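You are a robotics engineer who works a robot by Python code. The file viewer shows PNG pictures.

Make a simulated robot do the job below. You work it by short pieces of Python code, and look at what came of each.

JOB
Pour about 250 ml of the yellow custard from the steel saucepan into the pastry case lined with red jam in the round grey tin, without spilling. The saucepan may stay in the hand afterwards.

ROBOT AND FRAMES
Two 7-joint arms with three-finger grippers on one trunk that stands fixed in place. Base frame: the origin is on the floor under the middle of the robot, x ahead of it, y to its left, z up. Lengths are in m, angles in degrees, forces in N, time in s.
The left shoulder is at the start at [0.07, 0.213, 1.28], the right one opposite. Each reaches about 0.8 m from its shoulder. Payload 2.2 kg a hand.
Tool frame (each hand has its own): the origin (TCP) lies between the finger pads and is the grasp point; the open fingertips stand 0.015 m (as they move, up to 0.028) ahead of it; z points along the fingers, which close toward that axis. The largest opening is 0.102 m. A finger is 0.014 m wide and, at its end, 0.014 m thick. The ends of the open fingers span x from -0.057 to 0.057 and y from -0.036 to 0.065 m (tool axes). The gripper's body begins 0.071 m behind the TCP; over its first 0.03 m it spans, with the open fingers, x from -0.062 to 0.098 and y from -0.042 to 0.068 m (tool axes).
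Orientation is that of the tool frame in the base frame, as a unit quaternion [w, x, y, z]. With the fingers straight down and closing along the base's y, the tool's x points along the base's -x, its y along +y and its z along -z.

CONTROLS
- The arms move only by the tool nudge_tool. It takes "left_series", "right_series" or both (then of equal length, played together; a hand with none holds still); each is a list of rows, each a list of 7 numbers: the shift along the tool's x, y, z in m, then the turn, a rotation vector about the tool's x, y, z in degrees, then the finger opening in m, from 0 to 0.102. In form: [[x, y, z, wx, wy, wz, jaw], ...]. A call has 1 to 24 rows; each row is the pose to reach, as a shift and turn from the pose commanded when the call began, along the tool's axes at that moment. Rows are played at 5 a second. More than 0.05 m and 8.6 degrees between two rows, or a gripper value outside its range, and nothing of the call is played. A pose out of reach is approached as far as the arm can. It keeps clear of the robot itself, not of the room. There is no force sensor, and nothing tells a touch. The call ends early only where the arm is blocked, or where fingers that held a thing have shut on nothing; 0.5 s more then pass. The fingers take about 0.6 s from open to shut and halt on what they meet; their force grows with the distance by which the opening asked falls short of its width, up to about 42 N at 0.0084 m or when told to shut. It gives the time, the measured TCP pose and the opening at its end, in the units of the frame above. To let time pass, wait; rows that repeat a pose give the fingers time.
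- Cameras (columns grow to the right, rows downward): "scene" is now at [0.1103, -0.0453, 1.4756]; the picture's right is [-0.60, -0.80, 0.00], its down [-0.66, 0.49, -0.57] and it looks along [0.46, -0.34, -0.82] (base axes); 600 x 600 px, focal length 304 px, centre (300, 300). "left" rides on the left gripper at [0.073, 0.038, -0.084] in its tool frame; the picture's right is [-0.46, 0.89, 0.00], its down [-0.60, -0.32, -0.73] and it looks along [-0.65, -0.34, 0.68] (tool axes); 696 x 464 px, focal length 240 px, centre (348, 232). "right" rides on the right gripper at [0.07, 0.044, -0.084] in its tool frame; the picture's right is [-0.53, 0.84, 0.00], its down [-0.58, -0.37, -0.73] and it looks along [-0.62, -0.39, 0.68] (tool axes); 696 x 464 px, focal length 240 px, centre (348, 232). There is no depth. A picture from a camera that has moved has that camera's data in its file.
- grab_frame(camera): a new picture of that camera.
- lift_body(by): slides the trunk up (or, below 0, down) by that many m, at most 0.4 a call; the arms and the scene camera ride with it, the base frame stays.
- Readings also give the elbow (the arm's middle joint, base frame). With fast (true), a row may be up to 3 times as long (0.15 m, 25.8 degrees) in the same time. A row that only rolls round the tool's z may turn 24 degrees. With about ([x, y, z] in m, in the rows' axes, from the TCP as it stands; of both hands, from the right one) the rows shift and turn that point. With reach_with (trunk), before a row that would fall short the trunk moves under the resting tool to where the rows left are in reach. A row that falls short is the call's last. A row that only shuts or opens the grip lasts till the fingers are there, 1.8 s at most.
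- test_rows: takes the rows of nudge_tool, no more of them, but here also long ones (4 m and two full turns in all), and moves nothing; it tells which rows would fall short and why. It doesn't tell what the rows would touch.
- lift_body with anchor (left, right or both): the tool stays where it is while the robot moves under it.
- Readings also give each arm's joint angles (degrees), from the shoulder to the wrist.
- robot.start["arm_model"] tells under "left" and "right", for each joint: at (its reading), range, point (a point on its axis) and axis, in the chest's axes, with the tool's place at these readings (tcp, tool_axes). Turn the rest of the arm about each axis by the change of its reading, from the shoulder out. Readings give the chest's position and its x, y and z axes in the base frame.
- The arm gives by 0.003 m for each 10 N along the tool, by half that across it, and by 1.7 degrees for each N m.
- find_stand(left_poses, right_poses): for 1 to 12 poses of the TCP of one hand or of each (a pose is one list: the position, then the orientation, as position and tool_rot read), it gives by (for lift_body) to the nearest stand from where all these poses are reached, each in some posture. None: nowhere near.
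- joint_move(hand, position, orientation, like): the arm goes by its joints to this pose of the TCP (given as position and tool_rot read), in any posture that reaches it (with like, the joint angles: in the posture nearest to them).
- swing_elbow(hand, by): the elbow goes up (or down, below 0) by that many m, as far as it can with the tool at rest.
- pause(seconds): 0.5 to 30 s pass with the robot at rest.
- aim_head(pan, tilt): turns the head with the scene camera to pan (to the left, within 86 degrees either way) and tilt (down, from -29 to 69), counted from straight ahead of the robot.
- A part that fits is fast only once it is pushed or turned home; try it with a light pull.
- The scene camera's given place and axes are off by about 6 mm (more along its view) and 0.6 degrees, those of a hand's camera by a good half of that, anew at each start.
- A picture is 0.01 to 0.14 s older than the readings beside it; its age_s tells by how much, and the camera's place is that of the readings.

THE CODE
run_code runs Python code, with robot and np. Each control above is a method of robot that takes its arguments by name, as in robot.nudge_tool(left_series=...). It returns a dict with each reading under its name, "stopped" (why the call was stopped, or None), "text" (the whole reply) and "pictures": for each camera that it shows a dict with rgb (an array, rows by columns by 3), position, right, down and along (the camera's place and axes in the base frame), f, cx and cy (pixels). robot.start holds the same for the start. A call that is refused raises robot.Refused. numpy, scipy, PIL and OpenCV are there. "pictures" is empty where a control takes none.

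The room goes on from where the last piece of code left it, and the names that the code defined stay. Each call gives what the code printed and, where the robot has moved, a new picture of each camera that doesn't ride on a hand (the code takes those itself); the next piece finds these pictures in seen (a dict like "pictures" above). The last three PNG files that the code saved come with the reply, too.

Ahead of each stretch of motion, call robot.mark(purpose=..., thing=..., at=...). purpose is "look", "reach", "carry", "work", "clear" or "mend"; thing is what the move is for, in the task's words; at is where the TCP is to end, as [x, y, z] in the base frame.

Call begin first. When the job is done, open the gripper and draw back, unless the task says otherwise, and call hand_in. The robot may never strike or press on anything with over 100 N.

Request:
begin()

```text
The code runs in /workdir/runs/start0.
t: 0.0
left_position: [0.4569, -0.0003, 1.2061]
left_tool_rot: [0.0, -0.001, 1.0, 0.0]
left_gripper_width: 0.1001
left_joint angles: [109.8, 13.6, -90.2, 86.0, -71.0, 95.7, -106.7]
left_elbow: [0.3528, 0.2565, 1.3838]
right_position: [0.3978, -0.308, 1.2476]
right_tool_rot: [0.0, -0.001, 1.0, 0.001]
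right_gripper_width: 0.0999
right_joint angles: [108.0, 65.3, -76.6, 108.9, -71.8, 115.2, -131.4]
right_elbow: [0.2132, -0.4761, 1.3329]
trunk travel left (down, up): [-0.817, 0.123]
chest position: [0.0004, 0.0008, 1.2796]
chest axes: [[1.0, 0.0, 0.0], [0.0, 1.0, 0.0], [0.0, 0.0, 1.0]]
head pan, tilt: [-36.9, 55.1]
at 0 s; pictures: scene
```

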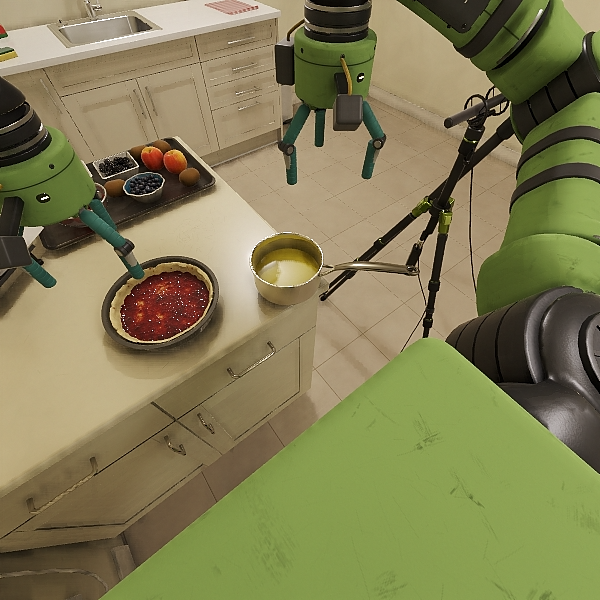

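```python
from PIL import Image
import json
print(robot.start.keys())
print(robot.start['text'])
print(json.dumps(robot.start['arm_model'], default=lambda o: np.asarray(o).tolist()))
P={}
for c in ['scene','left','right']:
    r=robot.grab_frame(camera=c)
    p=r['pictures'][c]; P[c]=p
    print(c,{k:v for k,v in p.items() if k!='rgb'})
    im=Image.fromarray(p['rgb']); im=im.resize((im.width*2,im.height*2),Image.LANCZOS); im.save(c+'0.png')
P0=P
```

```text
dict_keys(['stopped', 'text', 't', 'left_position', 'left_tool_rot', 'left_gripper_width', 'left_joint angles', 'left_elbow', 'right_position', 'right_tool_rot', 'right_gripper_width', 'right_joint angles', 'right_elbow', 'trunk travel left (down, up)', 'chest position', 'chest axes', 'head pan, tilt', 'pictures', 'arm_model'])
t: 0.0
left_position: [0.4569, -0.0003, 1.2061]
left_tool_rot: [0.0, -0.001, 1.0, 0.0]
left_gripper_width: 0.1001
left_joint angles: [109.8, 13.6, -90.2, 86.0, -71.0, 95.7, -106.7]
left_elbow: [0.3528, 0.2565, 1.3838]
right_position: [0.3978, -0.308, 1.2476]
right_tool_rot: [0.0, -0.001, 1.0, 0.001]
right_gripper_width: 0.0999
right_joint angles: [108.0, 65.3, -76.6, 108.9, -71.8, 115.2, -131.4]
right_elbow: [0.2132, -0.4761, 1.3329]
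trunk travel left (down, up): [-0.817, 0.123]
chest position: [0.0004, 0.0008, 1.2796]
chest axes: [[1.0, 0.0, 0.0], [0.0, 1.0, 0.0], [0.0, 0.0, 1.0]]
head pan, tilt: [-36.9, 55.1]
{"left": {"at": [109.82, 13.62, -90.18, 85.95, -71.01, 95.74, -106.69], "range": [[-66.0, 170.0], [-23.0, 147.0], [-147.0, 147.0], [2.0, 144.0], [-164.0, 164.0], [-115.0, 115.0], [-172.0, 172.0]], "point": [[0.07, 0.1462, 0.0], [0.07, 0.2133, 0.0], [0.1527, 0.2346, 0.0298], [0.3522, 0.2564, 0.1016], [0.4034, 0.1802, 0.1198], [0.4577, -0.0002, 0.1387], [0.4577, -0.0002, 0.0837]], "axis": [[0.0, -1.0, 0.0], [-0.339, 0.0, 0.9408], [-0.9143, -0.2355, -0.3295], [0.3383, 0.003, -0.941], [-0.2866, 0.9528, -0.1], [0.9576, 0.2879, -0.0006], [0.0006, 0.0001, 1.0]], "slides": [false, false, false, false, false, false, false], "tcp": [0.4576, -0.0002, -0.0748], "tool_axes": [[-1.0, -0.0008, 0.0006], [-0.0008, 1.0, -0.0001], [-0.0006, -0.0001, -1.0]]}, "right": {"at": [108.03, 65.32, -76.57, 108.89, -71.8, 115.16, -131.38], "range": [[-66.0, 170.0], [-23.0, 147.0], [-147.0, 147.0], [2.0, 144.0], [-164.0, 164.0], [-115.0, 115.0], [-172.0, 172.0]], "point": [[0.07, -0.1462, 0.0], [0.07, -0.2133, 0.0], [0.1059, -0.2955, 0.0117], [0.2118, -0.4757, 0.0532], [0.2831, -0.4361, 0.0992], [0.3964, -0.3077, 0.1799], [0.3964, -0.3077, 0.1249]], "axis": [[0.0, -1.0, 0.0], [0.3096, 0.0, -0.9509], [0.397, -0.9087, 0.1293], [-0.5018, -0.097, 0.8595], [0.5985, 0.6785, 0.426], [-0.7499, 0.6615, 0.0001], [0.0005, 0.0007, -1.0]], "slides": [false, false, false, false, false, false, false], "tcp": [0.3965, -0.3075, -0.0336], "tool_axes": [[-1.0, 0.0005, -0.0005], [0.0005, 1.0, 0.0007], [0.0005, 0.0007, -1.0]]}}
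scene {'position': array([ 0.1103, -0.0453,  1.4756]), 'right': array([-0.6004, -0.7997,  0.    ]), 'down': array([-0.656 ,  0.4925, -0.5719]), 'along': array([ 0.4573, -0.3433, -0.8204]), 'f': 304.5, 'cx': 300.0, 'cy': 300.0, 'age_s': 0.029}
left {'position': array([0.384 , 0.0399, 1.289 ]), 'right': array([4.657e-01, 8.849e-01, 1.000e-04]), 'down': array([ 0.6037, -0.3177,  0.7311]), 'along': array([ 0.6471, -0.3404, -0.6822]), 'f': 239.5, 'cx': 348.0, 'cy': 232.0, 'age_s': 0.052}
right {'position': array([ 0.3257, -0.2646,  1.3304]), 'right': array([0.5355, 0.8445, 0.002 ]), 'down': array([ 0.5748, -0.3662,  0.7317]), 'along': array([ 0.6187, -0.3907, -0.6816]), 'f': 239.5, 'cx': 348.0, 'cy': 232.0, 'age_s': 0.041}
at 0 s; pictures: scene0.png, left0.png, right0.png
```

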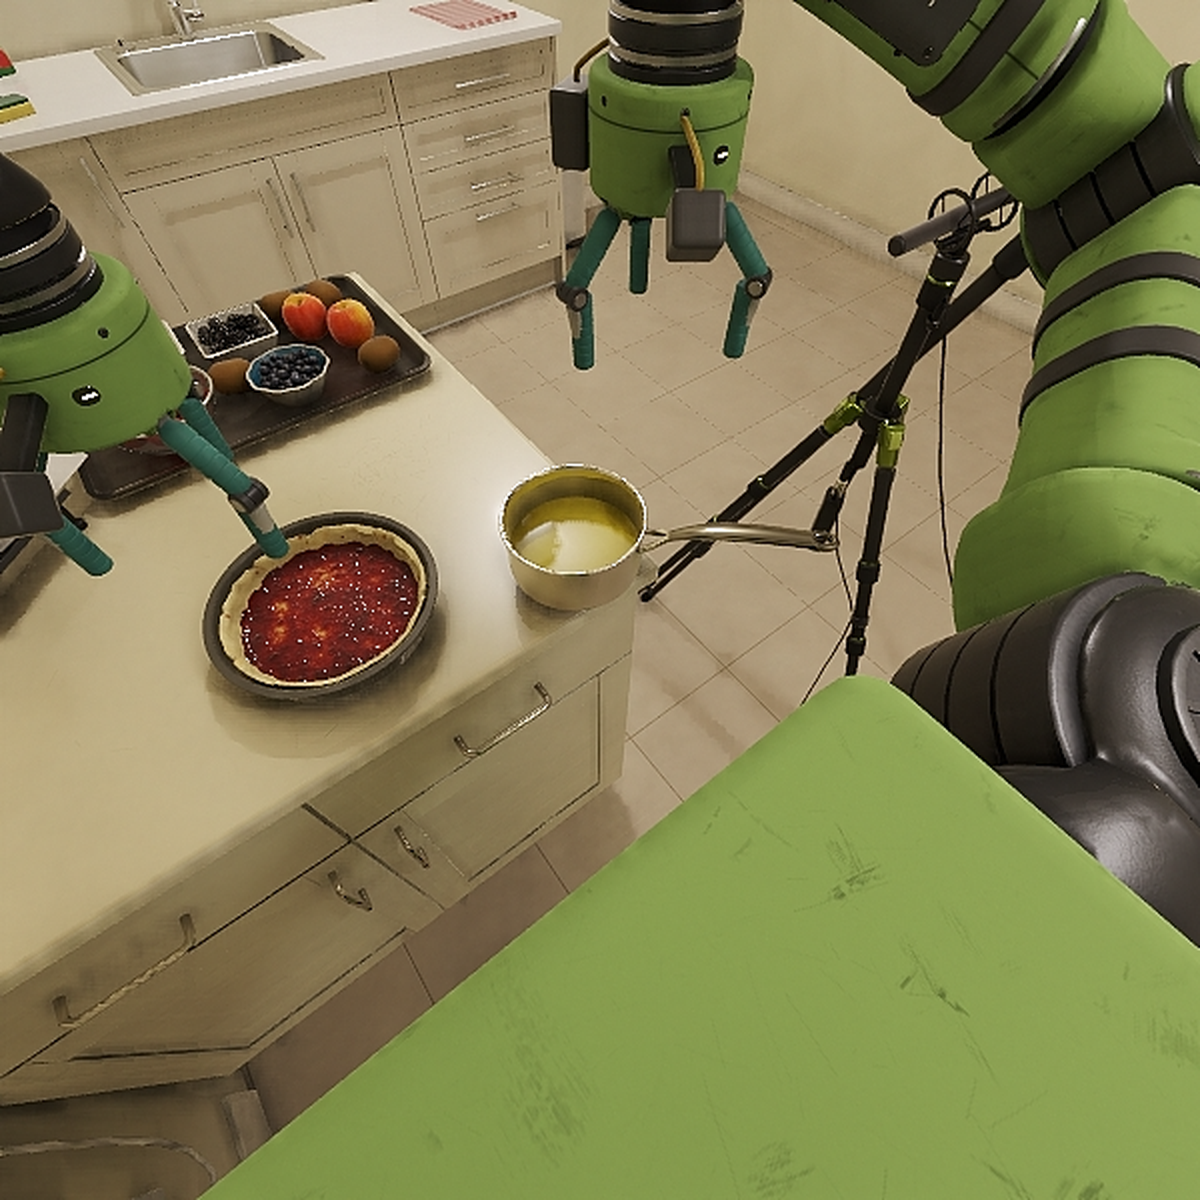

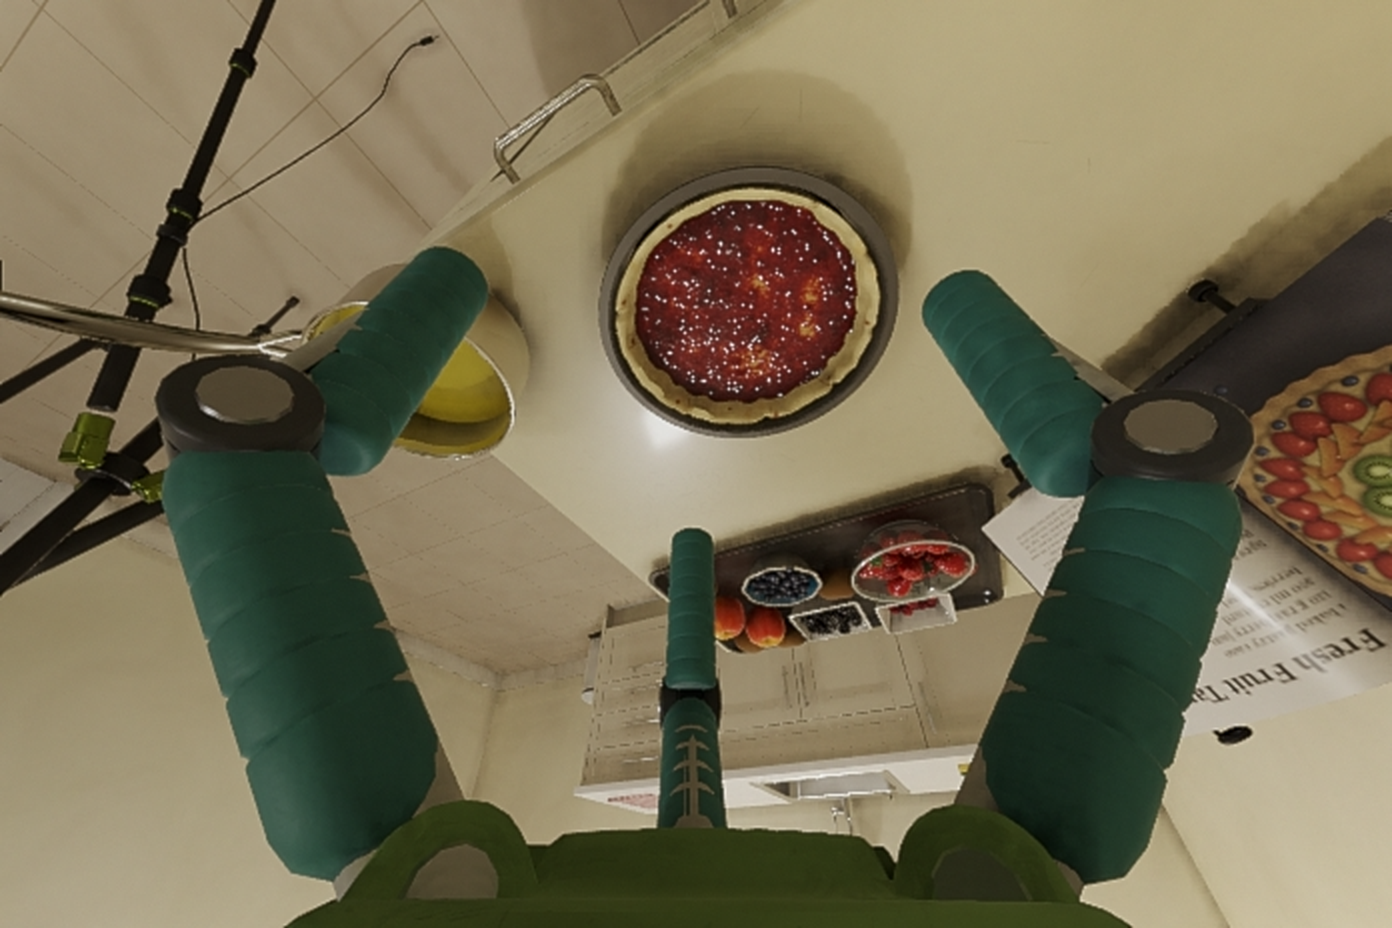

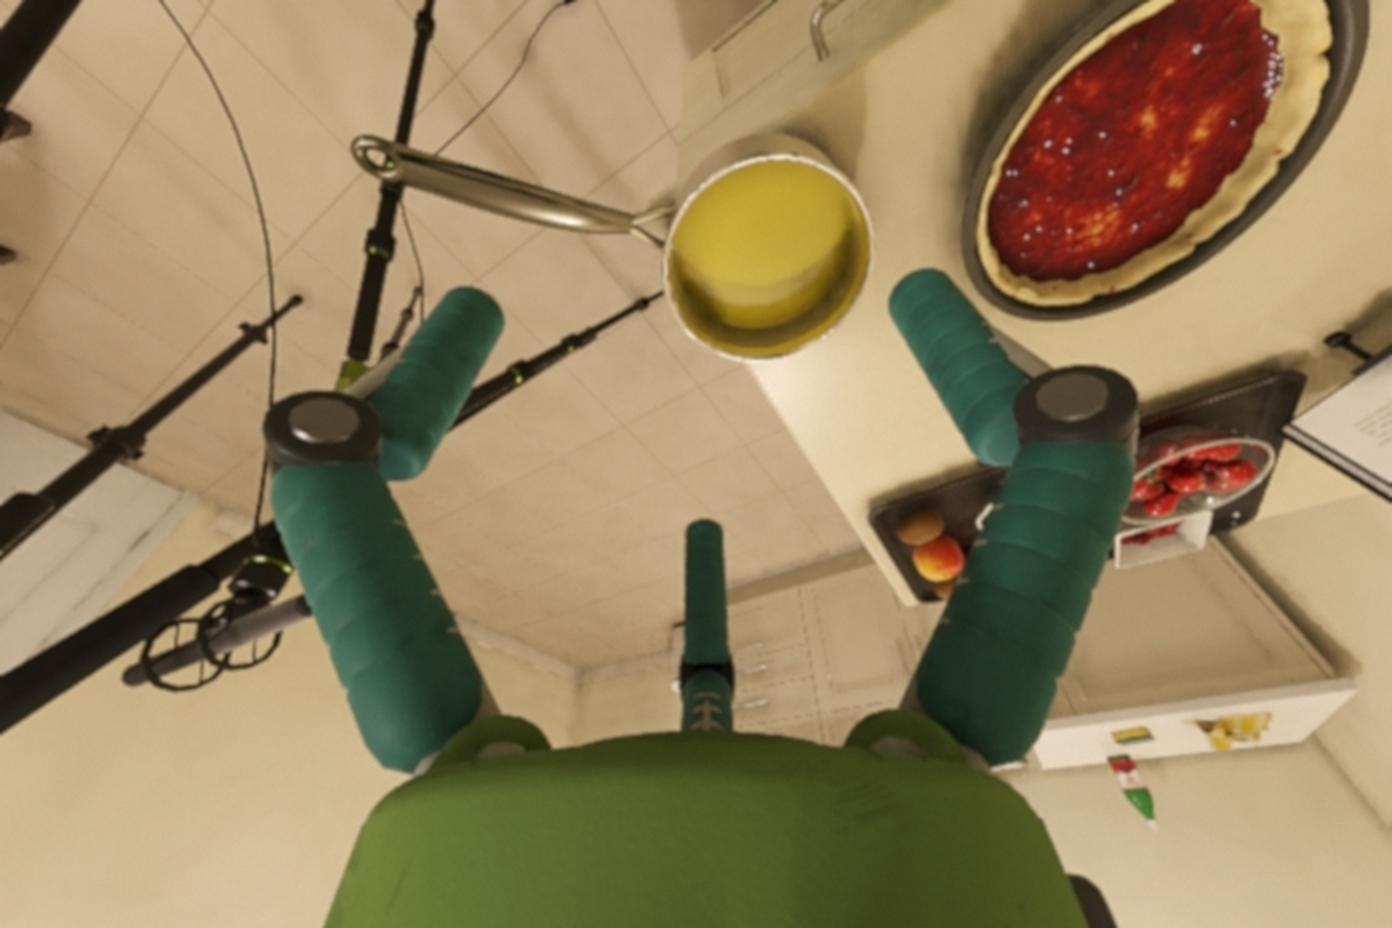

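```python
from PIL import ImageDraw
def crop(p,box,s,name,pts=None,grid=10):
    im=Image.fromarray(p['rgb']).crop(box); im=im.resize((im.width*s,im.height*s),Image.BICUBIC)
    d=ImageDraw.Draw(im)
    for x in range((box[0]//grid+1)*grid,box[2],grid):
        X=(x-box[0])*s; d.line([(X,0),(X,8)],fill='cyan'); d.text((X+2,8),str(x),fill='cyan')
    for y in range((box[1]//grid+1)*grid,box[3],grid):
        Y=(y-box[1])*s; d.line([(0,Y),(8,Y)],fill='cyan'); d.text((10,Y-4),str(y),fill='cyan')
    if pts is not None:
        for col,arr in pts:
            for u,v in arr:
                X=(u-box[0])*s;Y=(v-box[1])*s
                d.ellipse([X-1.2,Y-1.2,X+1.2,Y+1.2],fill=col)
    im.save(name)
crop(P0['scene'],(240,220,430,320),8,'a.png')
crop(P0['right'],(165,50,450,190),5,'b.png')
crop(P0['left'],(0,110,280,240),5,'c.png')
```

```text
at 0 s; pictures: a.png, b.png, c.png
```

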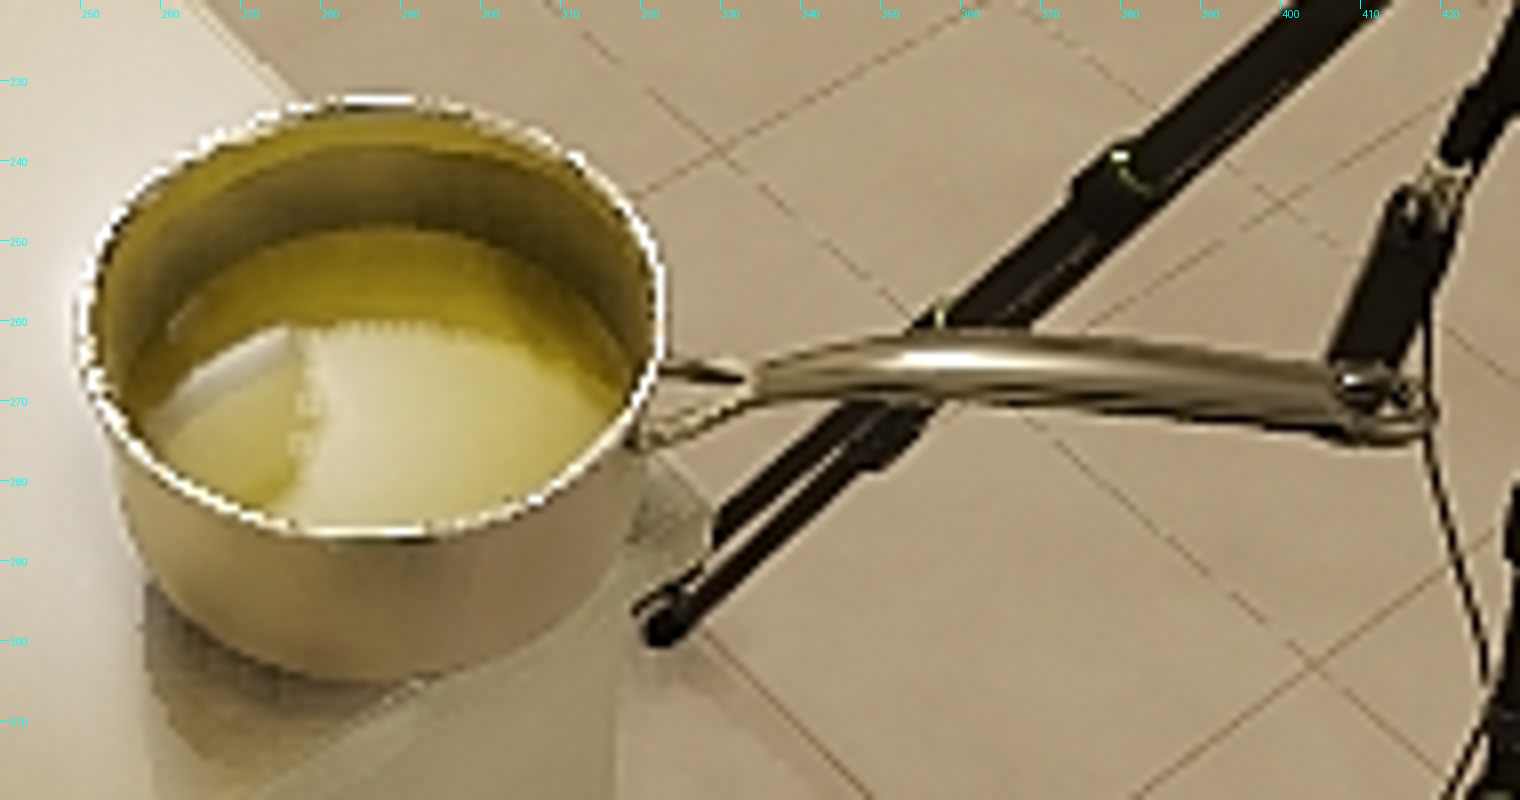

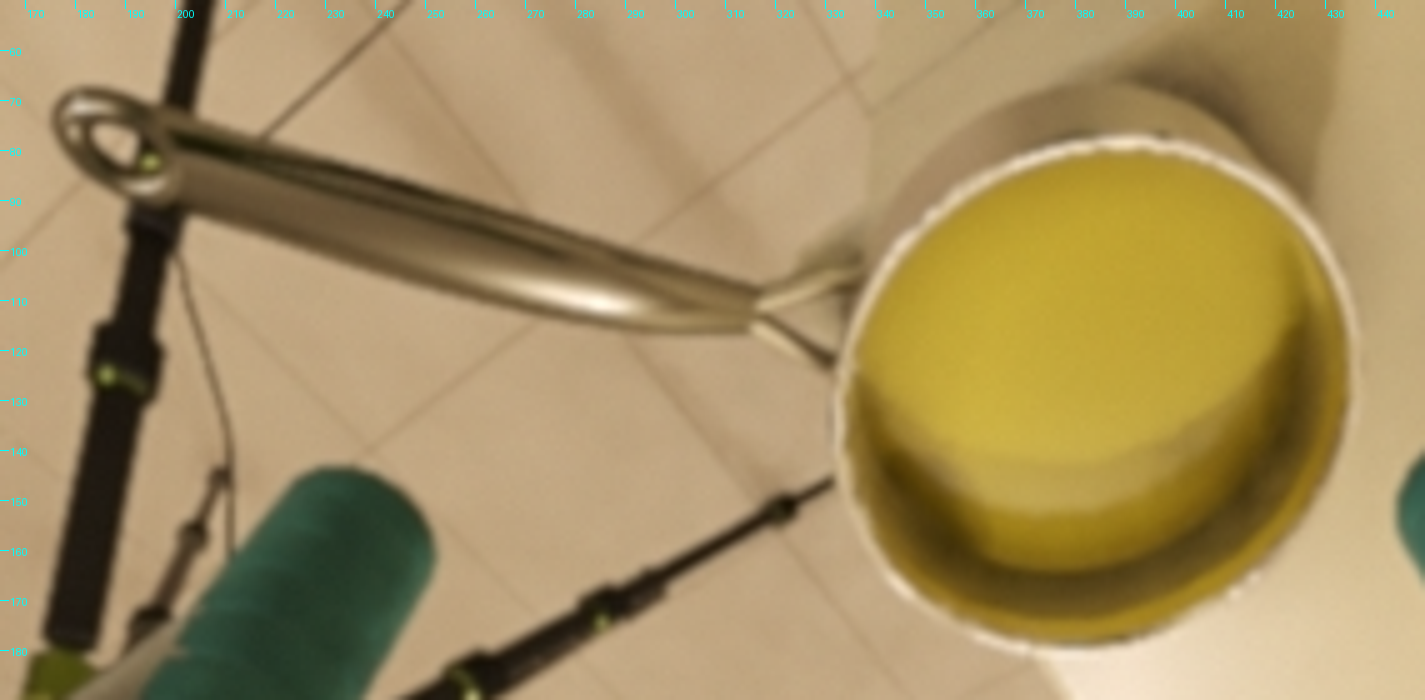

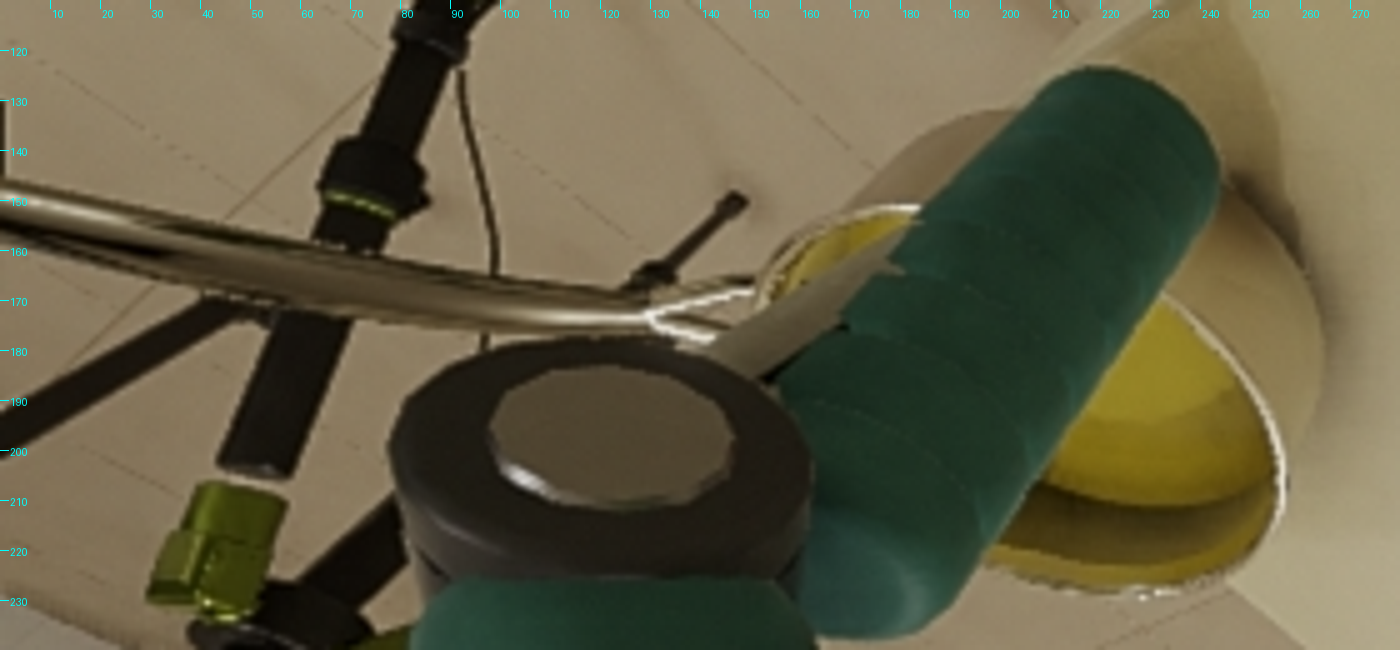

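```python
from scipy.optimize import least_squares
from scipy.spatial.transform import Rotation as Rot
def ray(p,uv):
    uv=np.atleast_2d(np.array(uv,float))
    d=p['along'][None]+((uv[:,0]-p['cx'])/p['f'])[:,None]*p['right']+((uv[:,1]-p['cy'])/p['f'])[:,None]*p['down']
    return d/np.linalg.norm(d,axis=1,keepdims=True)
def onz(p,uv,z):
    d=ray(p,uv); t=(z-p['position'][2])/d[:,2]; return p['position']+t[:,None]*d
def proj(p,X):
    X=np.atleast_2d(X)-p['position']; z=X@p['along']
    return np.c_[p['cx']+p['f']*(X@p['right'])/z,p['cy']+p['f']*(X@p['down'])/z]
def tri(obs):
    A=np.zeros((3,3));b=np.zeros(3)
    for p,uv in obs:
        d=ray(p,uv)[0];M=np.eye(3)-np.outer(d,d);A+=M;b+=M@p['position']
    X=np.linalg.solve(A,b)
    return X,[np.round(proj(p,X)[0]-uv,1) for p,uv in obs]
def circ(c,r,n=120):
    a=np.linspace(0,2*np.pi,n,endpoint=False); return np.c_[c[0]+r*np.cos(a),c[1]+r*np.sin(a),np.full(n,c[2])]
def cv(pts,box,s): return np.array(pts,float)/s+np.array(box[:2])
rimS=cv([(380,100),(265,118),(180,160),(110,230),(82,310),(98,385),(170,458),(260,510),(370,533),(470,522),(560,482),(640,400),(661,310),(640,230),(572,160),(480,115)],(240,220),8)
rimR=cv([(1125,142),(1020,162),(930,215),(870,295),(843,375),(848,490),(890,582),(975,635),(1070,650),(1170,630),(1255,575),(1325,480),(1353,370),(1335,275),(1280,200),(1205,155)],(165,50),5)
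rimL=cv([(762,295),(790,245),(850,215),(910,208),(1170,297),(1230,360),(1270,425),(1283,480),(1268,545),(1215,585),(1145,595),(1060,585),(1000,568)],(0,110),5)
def fitc(obs,x0):
    def res(x):
        out=[]
        for p,uv in obs:
            X=onz(p,uv,x[2]); out+=list(np.hypot(X[:,0]-x[0],X[:,1]-x[1])-x[3])
        return np.array(out)
    s=least_squares(res,x0); return s.x,np.std(s.fun)
S,L,R=P0['scene'],P0['left'],P0['right']
for o in [[(S,rimS),(R,rimR),(L,rimL)],[(S,rimS),(R,rimR)],[(R,rimR),(L,rimL)],[(S,rimS),(L,rimL)]]:
    print(fitc(o,[.45,-.3,.95,.07]))
print('fork',tri([(S,cv([(752,385)],(240,220),8)[0]),(R,cv([(757,311)],(165,50),5)[0]),(L,cv([(650,316)],(0,110),5)[0])]))
print('hole',tri([(S,cv([(1385,405)],(240,220),8)[0]),(R,cv([(112,140)],(165,50),5)[0])]))
crop(P0['scene'],(90,245,230,360),8,'a.png')
crop(P0['right'],(470,0,696,170),6,'b.png')
crop(P0['left'],(290,70,460,230),7,'c.png')
```

```text
(array([ 0.51003797, -0.31049112,  0.95151347,  0.08393014]), np.float64(0.00445658563319036))
(array([ 0.50723436, -0.30953605,  0.96027379,  0.08184077]), np.float64(0.0025231251110628544))
(array([ 0.50991621, -0.31314813,  0.94418881,  0.0853233 ]), np.float64(0.002469443977373211))
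(array([ 0.50672526, -0.30473327,  0.95811489,  0.08316721]), np.float64(0.005054524297357249))
fork (array([ 0.41735013, -0.37445375,  0.95872145]), [array([1.5, 1.3]), array([ 1.4, -1.7]), array([1.2, 3.4])])
hole (array([ 0.29427237, -0.470019  ,  1.00264676]), [array([-0.2,  0.1]), array([-0.3,  0.1])])
at 0 s; pictures: a.png, b.png, c.png
```

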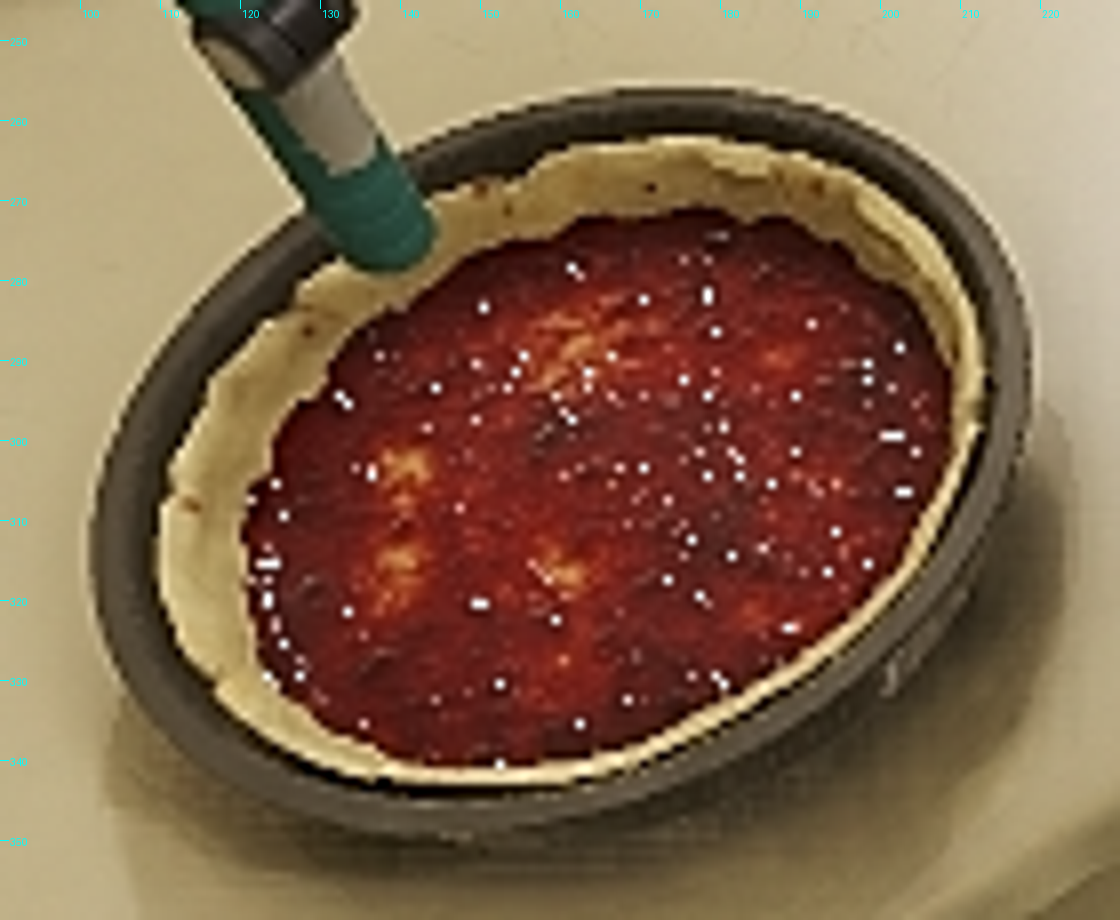

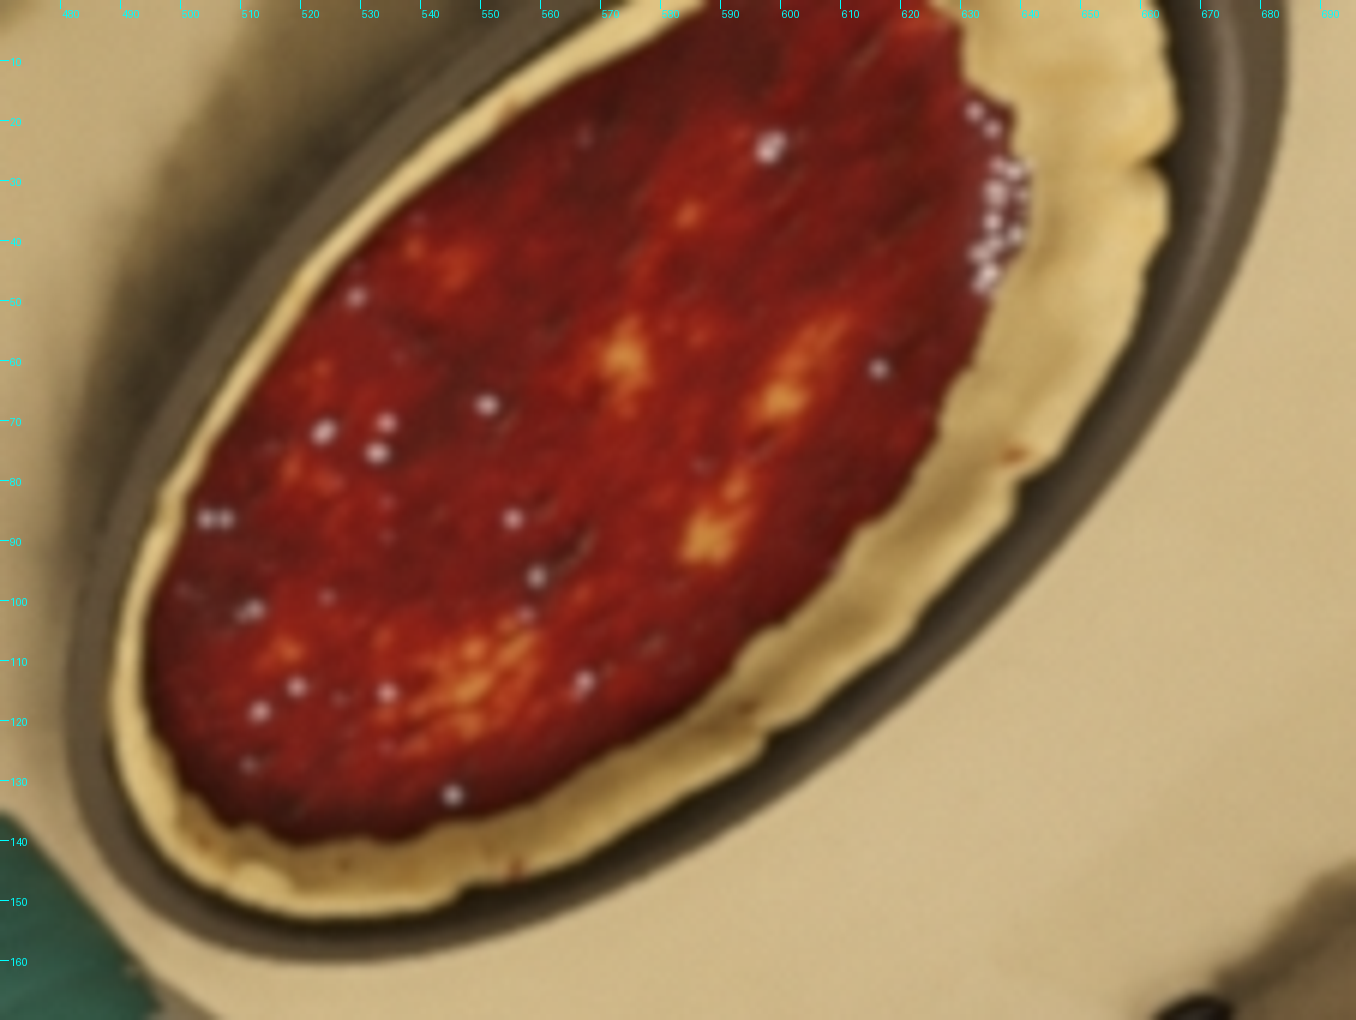

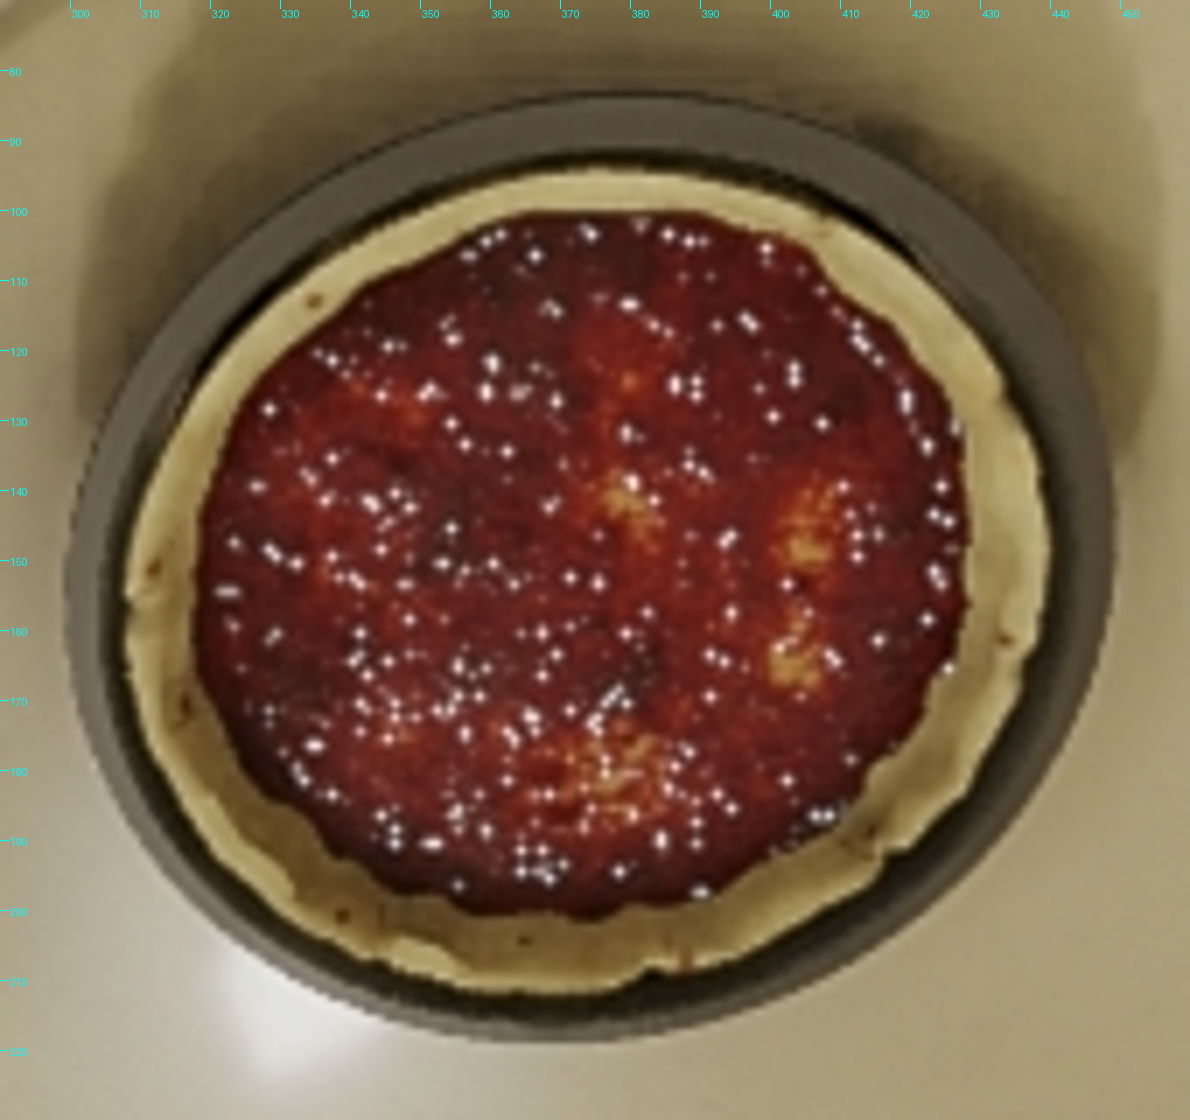

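```python
bS=((90,245),8);bR=((470,0),6);bL=((290,70),7)
F=[((402,463),(706,540),(793,668)),((400,560),(780,400),(803,550)),((568,572),(625,358),(622,498)),((563,660),(688,213),(630,381)),
((190,503),(1014,456),(1005,639)),((482,188),(516,868),(686,962)),((650,187),(345,864),(525,940)),((215,680),(1150,165),(1003,395)),((819,187),(203,841),(343,915)),((308,329),(745,708),(870,835))]
feat=[{'S':cv([a],*bS)[0],'R':cv([b],*bR)[0],'L':cv([c],*bL)[0]} for a,b,c in F]
feat.append({'S':cv([(752,385)],(240,220),8)[0],'R':cv([(757,311)],(165,50),5)[0],'L':cv([(650,316)],(0,110),5)[0]})
feat.append({'S':cv([(1385,405)],(240,220),8)[0],'R':cv([(112,140)],(165,50),5)[0]})
tinS=cv([(680,87),(520,108),(250,250),(150,370),(90,540),(120,670),(230,785),(420,832),(620,805),(800,712),(940,575),(1025,420),(1020,280),(940,168),(820,104)],*bS)
tinR=cv([(520,10),(330,180),(180,380),(90,560),(67,720),(110,870),(210,945),(340,965),(520,930),(750,810),(1000,620),(1180,410),(1270,210),(1288,60)],*bR)
tinL=cv([(620,92),(420,128),(250,230),(120,390),(66,580),(95,760),(210,915),(380,1015),(560,1042),(760,1000),(950,880),(1070,720),(1115,540),(1085,370),(980,225),(810,120)],*bL)
def adj(p,x):
    q=dict(p); Rm=np.c_[p['right'],p['down'],p['along']]
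    U,_,Vt=np.linalg.svd(Rm); Rm=U@Vt
    q['position']=p['position']+Rm@x[:3]
    Rn=Rm@Rot.from_rotvec(x[3:6]).as_matrix(); q['right'],q['down'],q['along']=Rn.T
    return q
def cres(p,uv,c):
    X=onz(p,uv,c[2]); dxy=X[:,:2]-c[:2]; n=np.linalg.norm(dxy,axis=1,keepdims=True); u=dxy/n
    Y=np.c_[c[:2]+u*c[3],np.full(len(X),c[2])]; T=np.c_[-u[:,1],u[:,0],np.zeros(len(X))]
    a=proj(p,Y); t=proj(p,Y+1e-4*T)-a; t/=np.linalg.norm(t,axis=1,keepdims=True)
    e=uv-a; return e[:,0]*t[:,1]-e[:,1]*t[:,0]
cams0={'S':S,'R':R,'L':L}
X0=np.array([tri([(cams0[k],v) for k,v in f.items()])[0] for f in feat])
sig={'S':np.r_[.004,.004,.007,np.radians([.4]*3)],'R':np.r_[.0025,.0025,.004,np.radians([.25]*3)],'L':np.r_[.0025,.0025,.004,np.radians([.25]*3)]}
def res(x):
    c={k:adj(cams0[k],x[6*i:6*i+6]) for i,k in enumerate('SRL')}
    out=[x[6*i:6*i+6]/sig[k] for i,k in enumerate('SRL')]
    for k,uv in zip('SRL',[rimS,rimR,rimL]): out.append(cres(c[k],uv,x[18:22])/.5)
    for k,uv in zip('SRL',[tinS,tinR,tinL]): out.append(cres(c[k],uv,x[22:26])/.5)
    for j,f in enumerate(feat):
        for k,v in f.items(): out.append((proj(c[k],x[26+3*j:29+3*j])[0]-v)/.7)
    return np.concatenate(out)
s=least_squares(res,np.r_[np.zeros(18),.51,-.31,.955,.083,.56,-.04,.9,.13,X0.ravel()],x_scale=.01)
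x=s.x; np.set_printoptions(precision=4,suppress=True,linewidth=150)
cov=np.linalg.inv(s.jac.T@s.jac); sd=np.sqrt(np.diag(cov))
for i,k in enumerate('SRL'): print(k,x[6*i:6*i+3],np.degrees(x[6*i+3:6*i+6]))
print('pan',x[18:22],sd[18:22]);print('tin',x[22:26],sd[22:26]);print(x[26:].reshape(-1,3)); print(np.std(s.fun),np.round(s.fun,1))
off={k:x[6*i:6*i+6] for i,k in enumerate('SRL')}
```

```text
S [ 0.0003  0.007  -0.0043] [0.0202 0.179  0.2969]
R [ 0.0009  0.0007 -0.0055] [-0.0864  0.0672 -0.0914]
L [-0.0013  0.0018  0.0082] [ 0.0064 -0.0139 -0.2534]
pan [ 0.5102 -0.3107  0.949   0.0846] [0.0032 0.0031 0.0049 0.001 ]
tin [ 0.6117 -0.0326  0.9131  0.1279] [0.0041 0.0023 0.0053 0.0014]
[[ 0.6572  0.0136  0.8788]
 [ 0.625   0.0266  0.8796]
 [ 0.5905 -0.0097  0.8807]
 [ 0.5642  0.0029  0.8795]
 [ 0.6576  0.0646  0.9035]
 [ 0.7211 -0.045   0.9041]
 [ 0.6986 -0.087   0.8951]
 [ 0.5971  0.0783  0.9028]
 [ 0.6586 -0.1276  0.9037]
 [ 0.7068  0.017   0.8959]
 [ 0.4191 -0.3783  0.9518]
 [ 0.2908 -0.4797  0.9876]]
0.8385112124891329 [ 0.1  1.8 -0.6  0.1  0.4  0.7  0.4  0.3 -1.4 -0.3  0.3 -0.4 -0.5  0.7  2.   0.  -0.1 -1.  -0.2 -0.1  0.2 -0.  -0.3  0.6  3.4  1.9 -0.  -0.8 -0.6
 -0.1  0.9  0.7  1.   0.3 -0.2 -0.1 -0.9  0.5  1.5  1.6 -2.2 -0.8 -0.  -0.3  0.6  1.2  0.3 -0.3 -0.1 -0.5  0.  -1.2 -0.8 -0.3 -1.1  0.9  0.8  0.1
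 -2.4 -2.5 -0.3  1.3  1.5  0.4  0.3  0.1  0.7 -0.2  0.2 -1.1 -0.6 -0.6  1.4  2.6 -0.4 -1.1 -0.4 -0.4  0.7 -0.   0.4 -1.4 -0.  -0.3 -0.  -0.   0.2
  2.6 -0.8 -3.7 -1.3  2.4 -0.  -0.7  0.1  0.2  0.  -0.3  0.7 -0.3 -0.5  0.5  1.2  0.6 -0.1 -0.5  0.4 -0.5  0.7 -0.1  0.3  0.5  0.2 -0.5  0.3 -0.5
  0.   0.1  0.3 -0.5 -0.  -0.2 -0.1 -0.2  0.1  0.   0.1 -0.   0.2  0.4 -0.1 -0.5  0.1 -0.   0.2  0.4 -0.1 -0.5 -0.3 -0.5 -0.1  0.1 -0.1 -0.6 -0.2
 -0.2  0.   0.2 -0.1 -0.4 -0.2 -0.  -0.2 -0.4  0.   0.4 -0.4 -0.3 -0.1  0.1 -0.2 -0.4  0.3 -0.3  0.3  0.7 -0.  -1.   0.7 -1.3  0.3 -0.2  0.3 -0.7
 -0.2  0.1 -0.1  0. ]
at 0 s; pictures: none, as the robot has not moved
```

```python
from scipy.ndimage import map_coordinates
# average several still frames for less grain
def avg(c,n=6):
    ps=[robot.grab_frame(camera=c)['pictures'][c] for _ in range(n)]
    q=dict(ps[-1]); q['rgbf']=np.mean([p['rgb'].astype(float) for p in ps],0); q['rgb']=q['rgbf'].round().astype(np.uint8); return q
S=avg('scene');R=avg('right');L=avg('left')
Sa,Ra,La=adj(S,off['S']),adj(R,off['R']),adj(L,off['L'])
pan=x[18:22].copy(); tin=x[22:26].copy()
crop(Sa,(243,225,333,315),12,'a.png')
crop(Ra,(322,58,445,188),9,'b.png')
crop(La,(185,135,275,238),10,'c.png')
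```

```text
at 0 s; pictures: a.png, b.png, c.png
```

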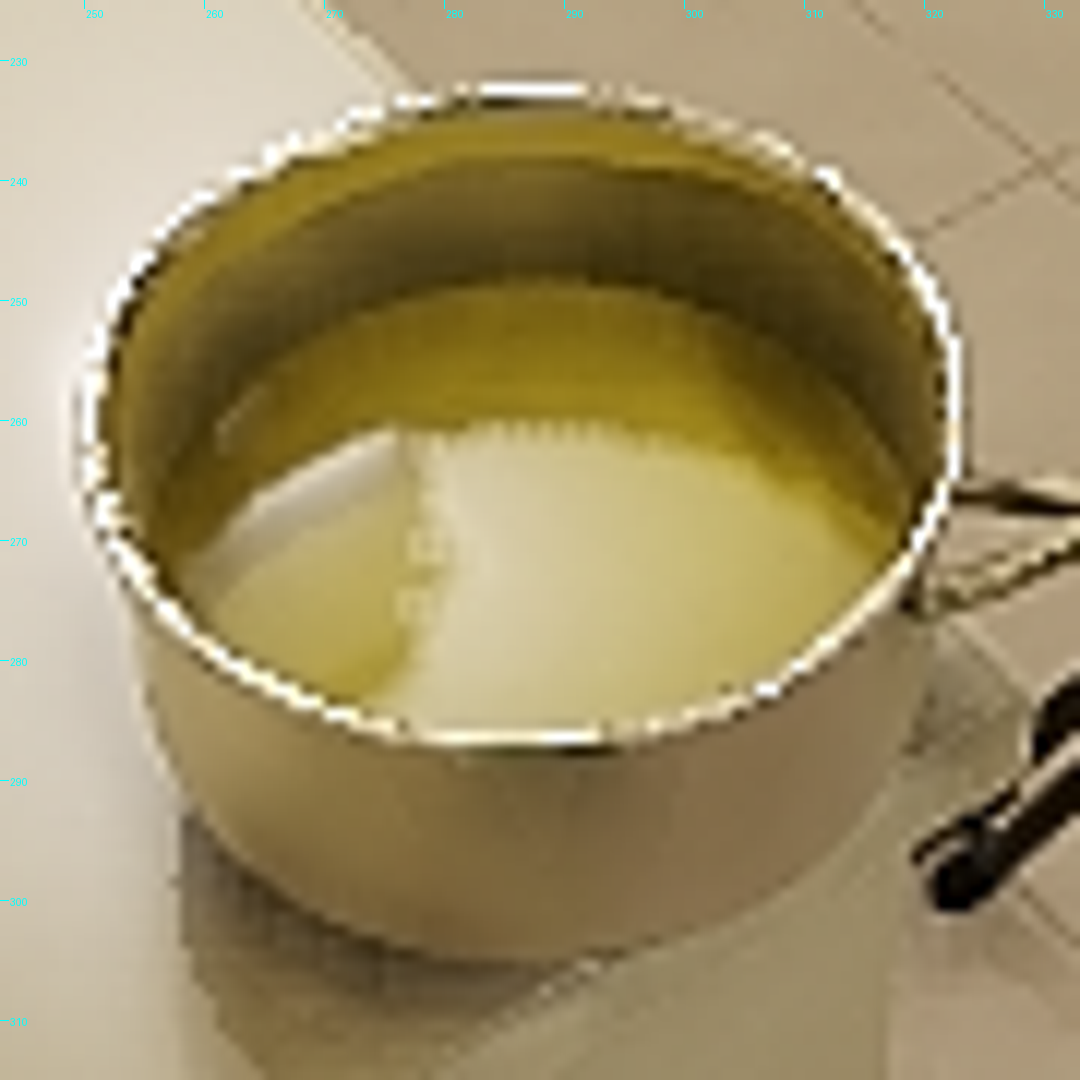

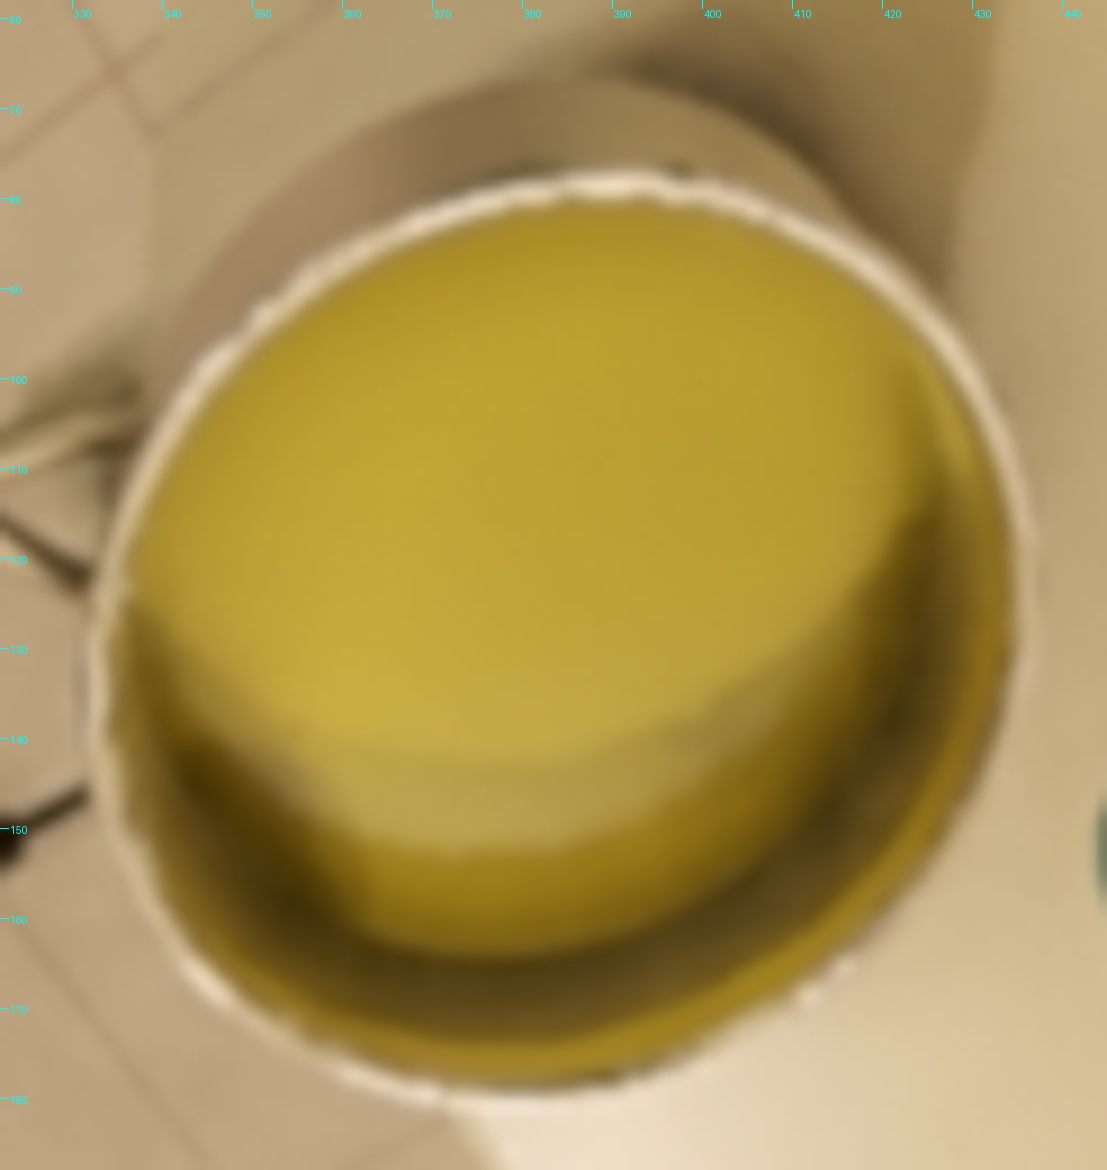

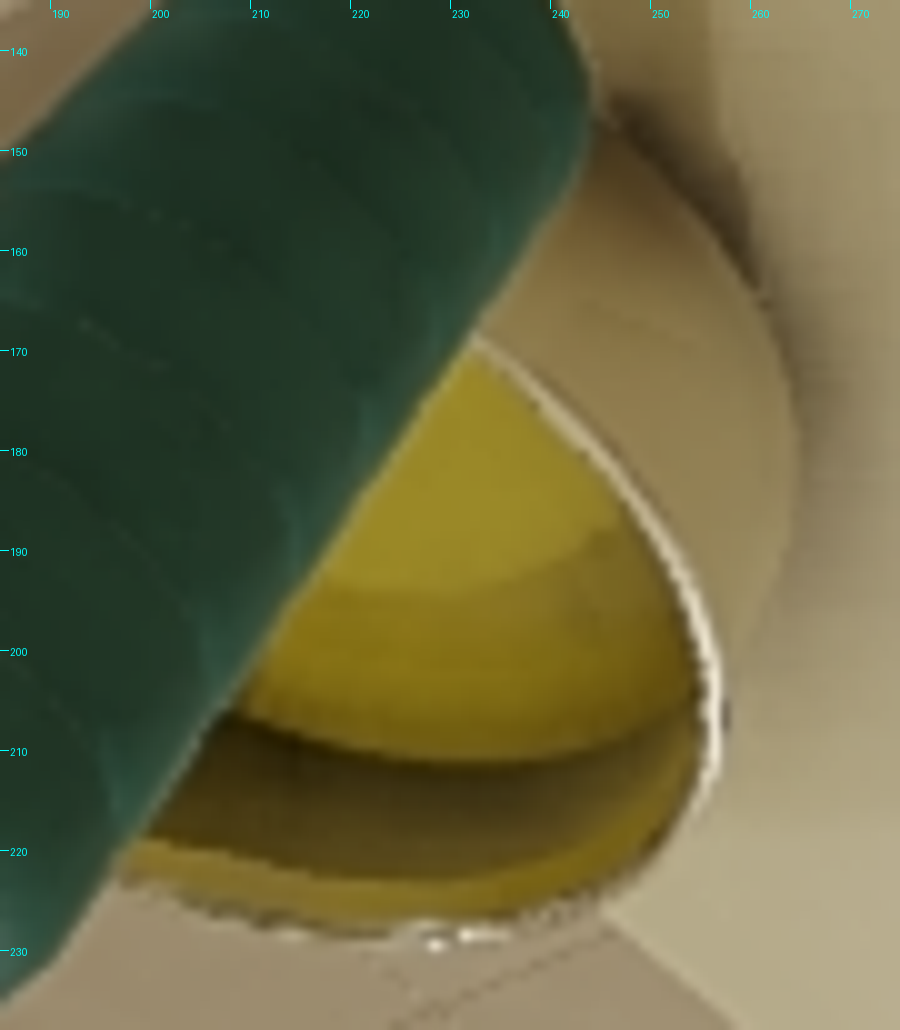

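```python
aS=((243,225),12);aR=((322,58),9);aL=((185,135),10)
def oncyl(p,uv,c,r,far=True):
    d=ray(p,uv);o=p['position'][:2]-c[:2]
    A=(d[:,:2]**2).sum(1);B=2*d[:,:2]@o;C=o@o-r*r
    t=(-B+(1 if far else -1)*np.sqrt(B*B-4*A*C))/(2*A); return p['position'][2]+t*d[:,2]
arcs={'top':[(Sa,cv([(300,218),(420,172),(530,158),(660,168),(780,200)],*aS)),(Ra,cv([(320,1000),(410,1032),(510,1041),(620,1027),(780,952)],*aR)),(La,cv([(150,838),(290,867),(420,880),(540,863)],*aL))],
'mid':[(Sa,cv([(220,425),(320,335),(420,295),(540,278),(660,290),(780,350),(870,440)],*aS)),(Ra,cv([(370,925),(480,957),(580,948),(700,900),(790,820),(860,690)],*aR)),(La,cv([(250,712),(360,750),(480,763),(600,745),(680,712)],*aL))],
'low':[(Sa,cv([(260,497),(390,430),(540,425),(680,445),(810,495),(870,550)],*aS)),(Ra,cv([(290,790),(380,840),(480,853),(600,840),(700,790),(800,715)],*aR)),(La,cv([(330,578),(420,594),(510,582),(600,540)],*aL))],
'low2':[(Ra,cv([(160,625),(230,700),(330,750),(500,768),(620,742),(720,690),(830,610),(900,490)],*aR))]}
for k,v in arcs.items():
    for p,uv in v: print(k,oncyl(p,uv,pan,.079)-pan[2])
bot=[(Sa,cv([(160,750),(215,835),(300,905),(400,948),(520,965),(660,947),(790,890),(880,800)],*aS)),(Ra,cv([(190,300),(270,200),(400,115),(560,75),(680,88),(780,140),(850,215)],*aR)),(La,cv([(610,120),(690,195),(760,300),(795,400),(790,520),(750,620)],*aL))]
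for p,uv in bot: print('bot',oncyl(p,uv,pan,.078,False)-pan[2])
def fitpx(obs,x0):
    s=least_squares(lambda c:np.concatenate([cres(p,uv,c) for p,uv in obs]),x0,x_scale=.01); return s.x,s.fun.std()
print('bot',fitpx(bot,[.51,-.31,.87,.078]))
for k in ['top','mid','low']: print(k,fitpx(arcs[k],[.51,-.31,.91,.078]))
```

```text
top [-0.0142 -0.0137 -0.0134 -0.0121 -0.0077]
top [-0.0119 -0.0123 -0.0128 -0.0121 -0.0112]
top [-0.0087 -0.0117 -0.0115 -0.0112]
mid [-0.0535 -0.0498 -0.0493 -0.0488 -0.0481 -0.0512 -0.0535]
mid [-0.0518 -0.0462 -0.0458 -0.0463 -0.0505 -0.0619]
mid [-0.0493 -0.0477 -0.0472 -0.0462 -0.0398]
low [-0.0851 -0.0884 -0.0959 -0.0962 -0.09   -0.0863]
low [-0.0971 -0.0926 -0.0925 -0.0885 -0.088  -0.0809]
low [-0.095  -0.0993 -0.1089 -0.1258]
low2 [-0.098  -0.1172 -0.1294 -0.1339 -0.1289 -0.1213 -0.0986 -0.0749]
code6:6: RuntimeWarning: invalid value encountered in sqrt
  t=(-B+(1 if far else -1)*np.sqrt(B*B-4*A*C))/(2*A); return p['position'][2]+t*d[:,2]
bot [    nan -0.0913 -0.0852 -0.0839 -0.0832 -0.0833 -0.0859 -0.0927]
bot [-0.0931 -0.089  -0.088  -0.0954 -0.1108     nan     nan]
bot [-0.0823 -0.0834 -0.0843 -0.0886     nan     nan]
bot (array([ 0.5103, -0.3092,  0.8747,  0.0821]), np.float64(0.4583770573483158))
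top (array([ 0.5015, -0.3071,  0.9388,  0.0862]), np.float64(0.3689383806753395))
mid (array([ 0.518 , -0.3152,  0.8967,  0.0741]), np.float64(0.5203283971383394))
low (array([ 0.4927, -0.2971,  0.8451,  0.1039]), np.float64(2.1463083095898963))
at 0 s; pictures: none, as the robot has not moved
```

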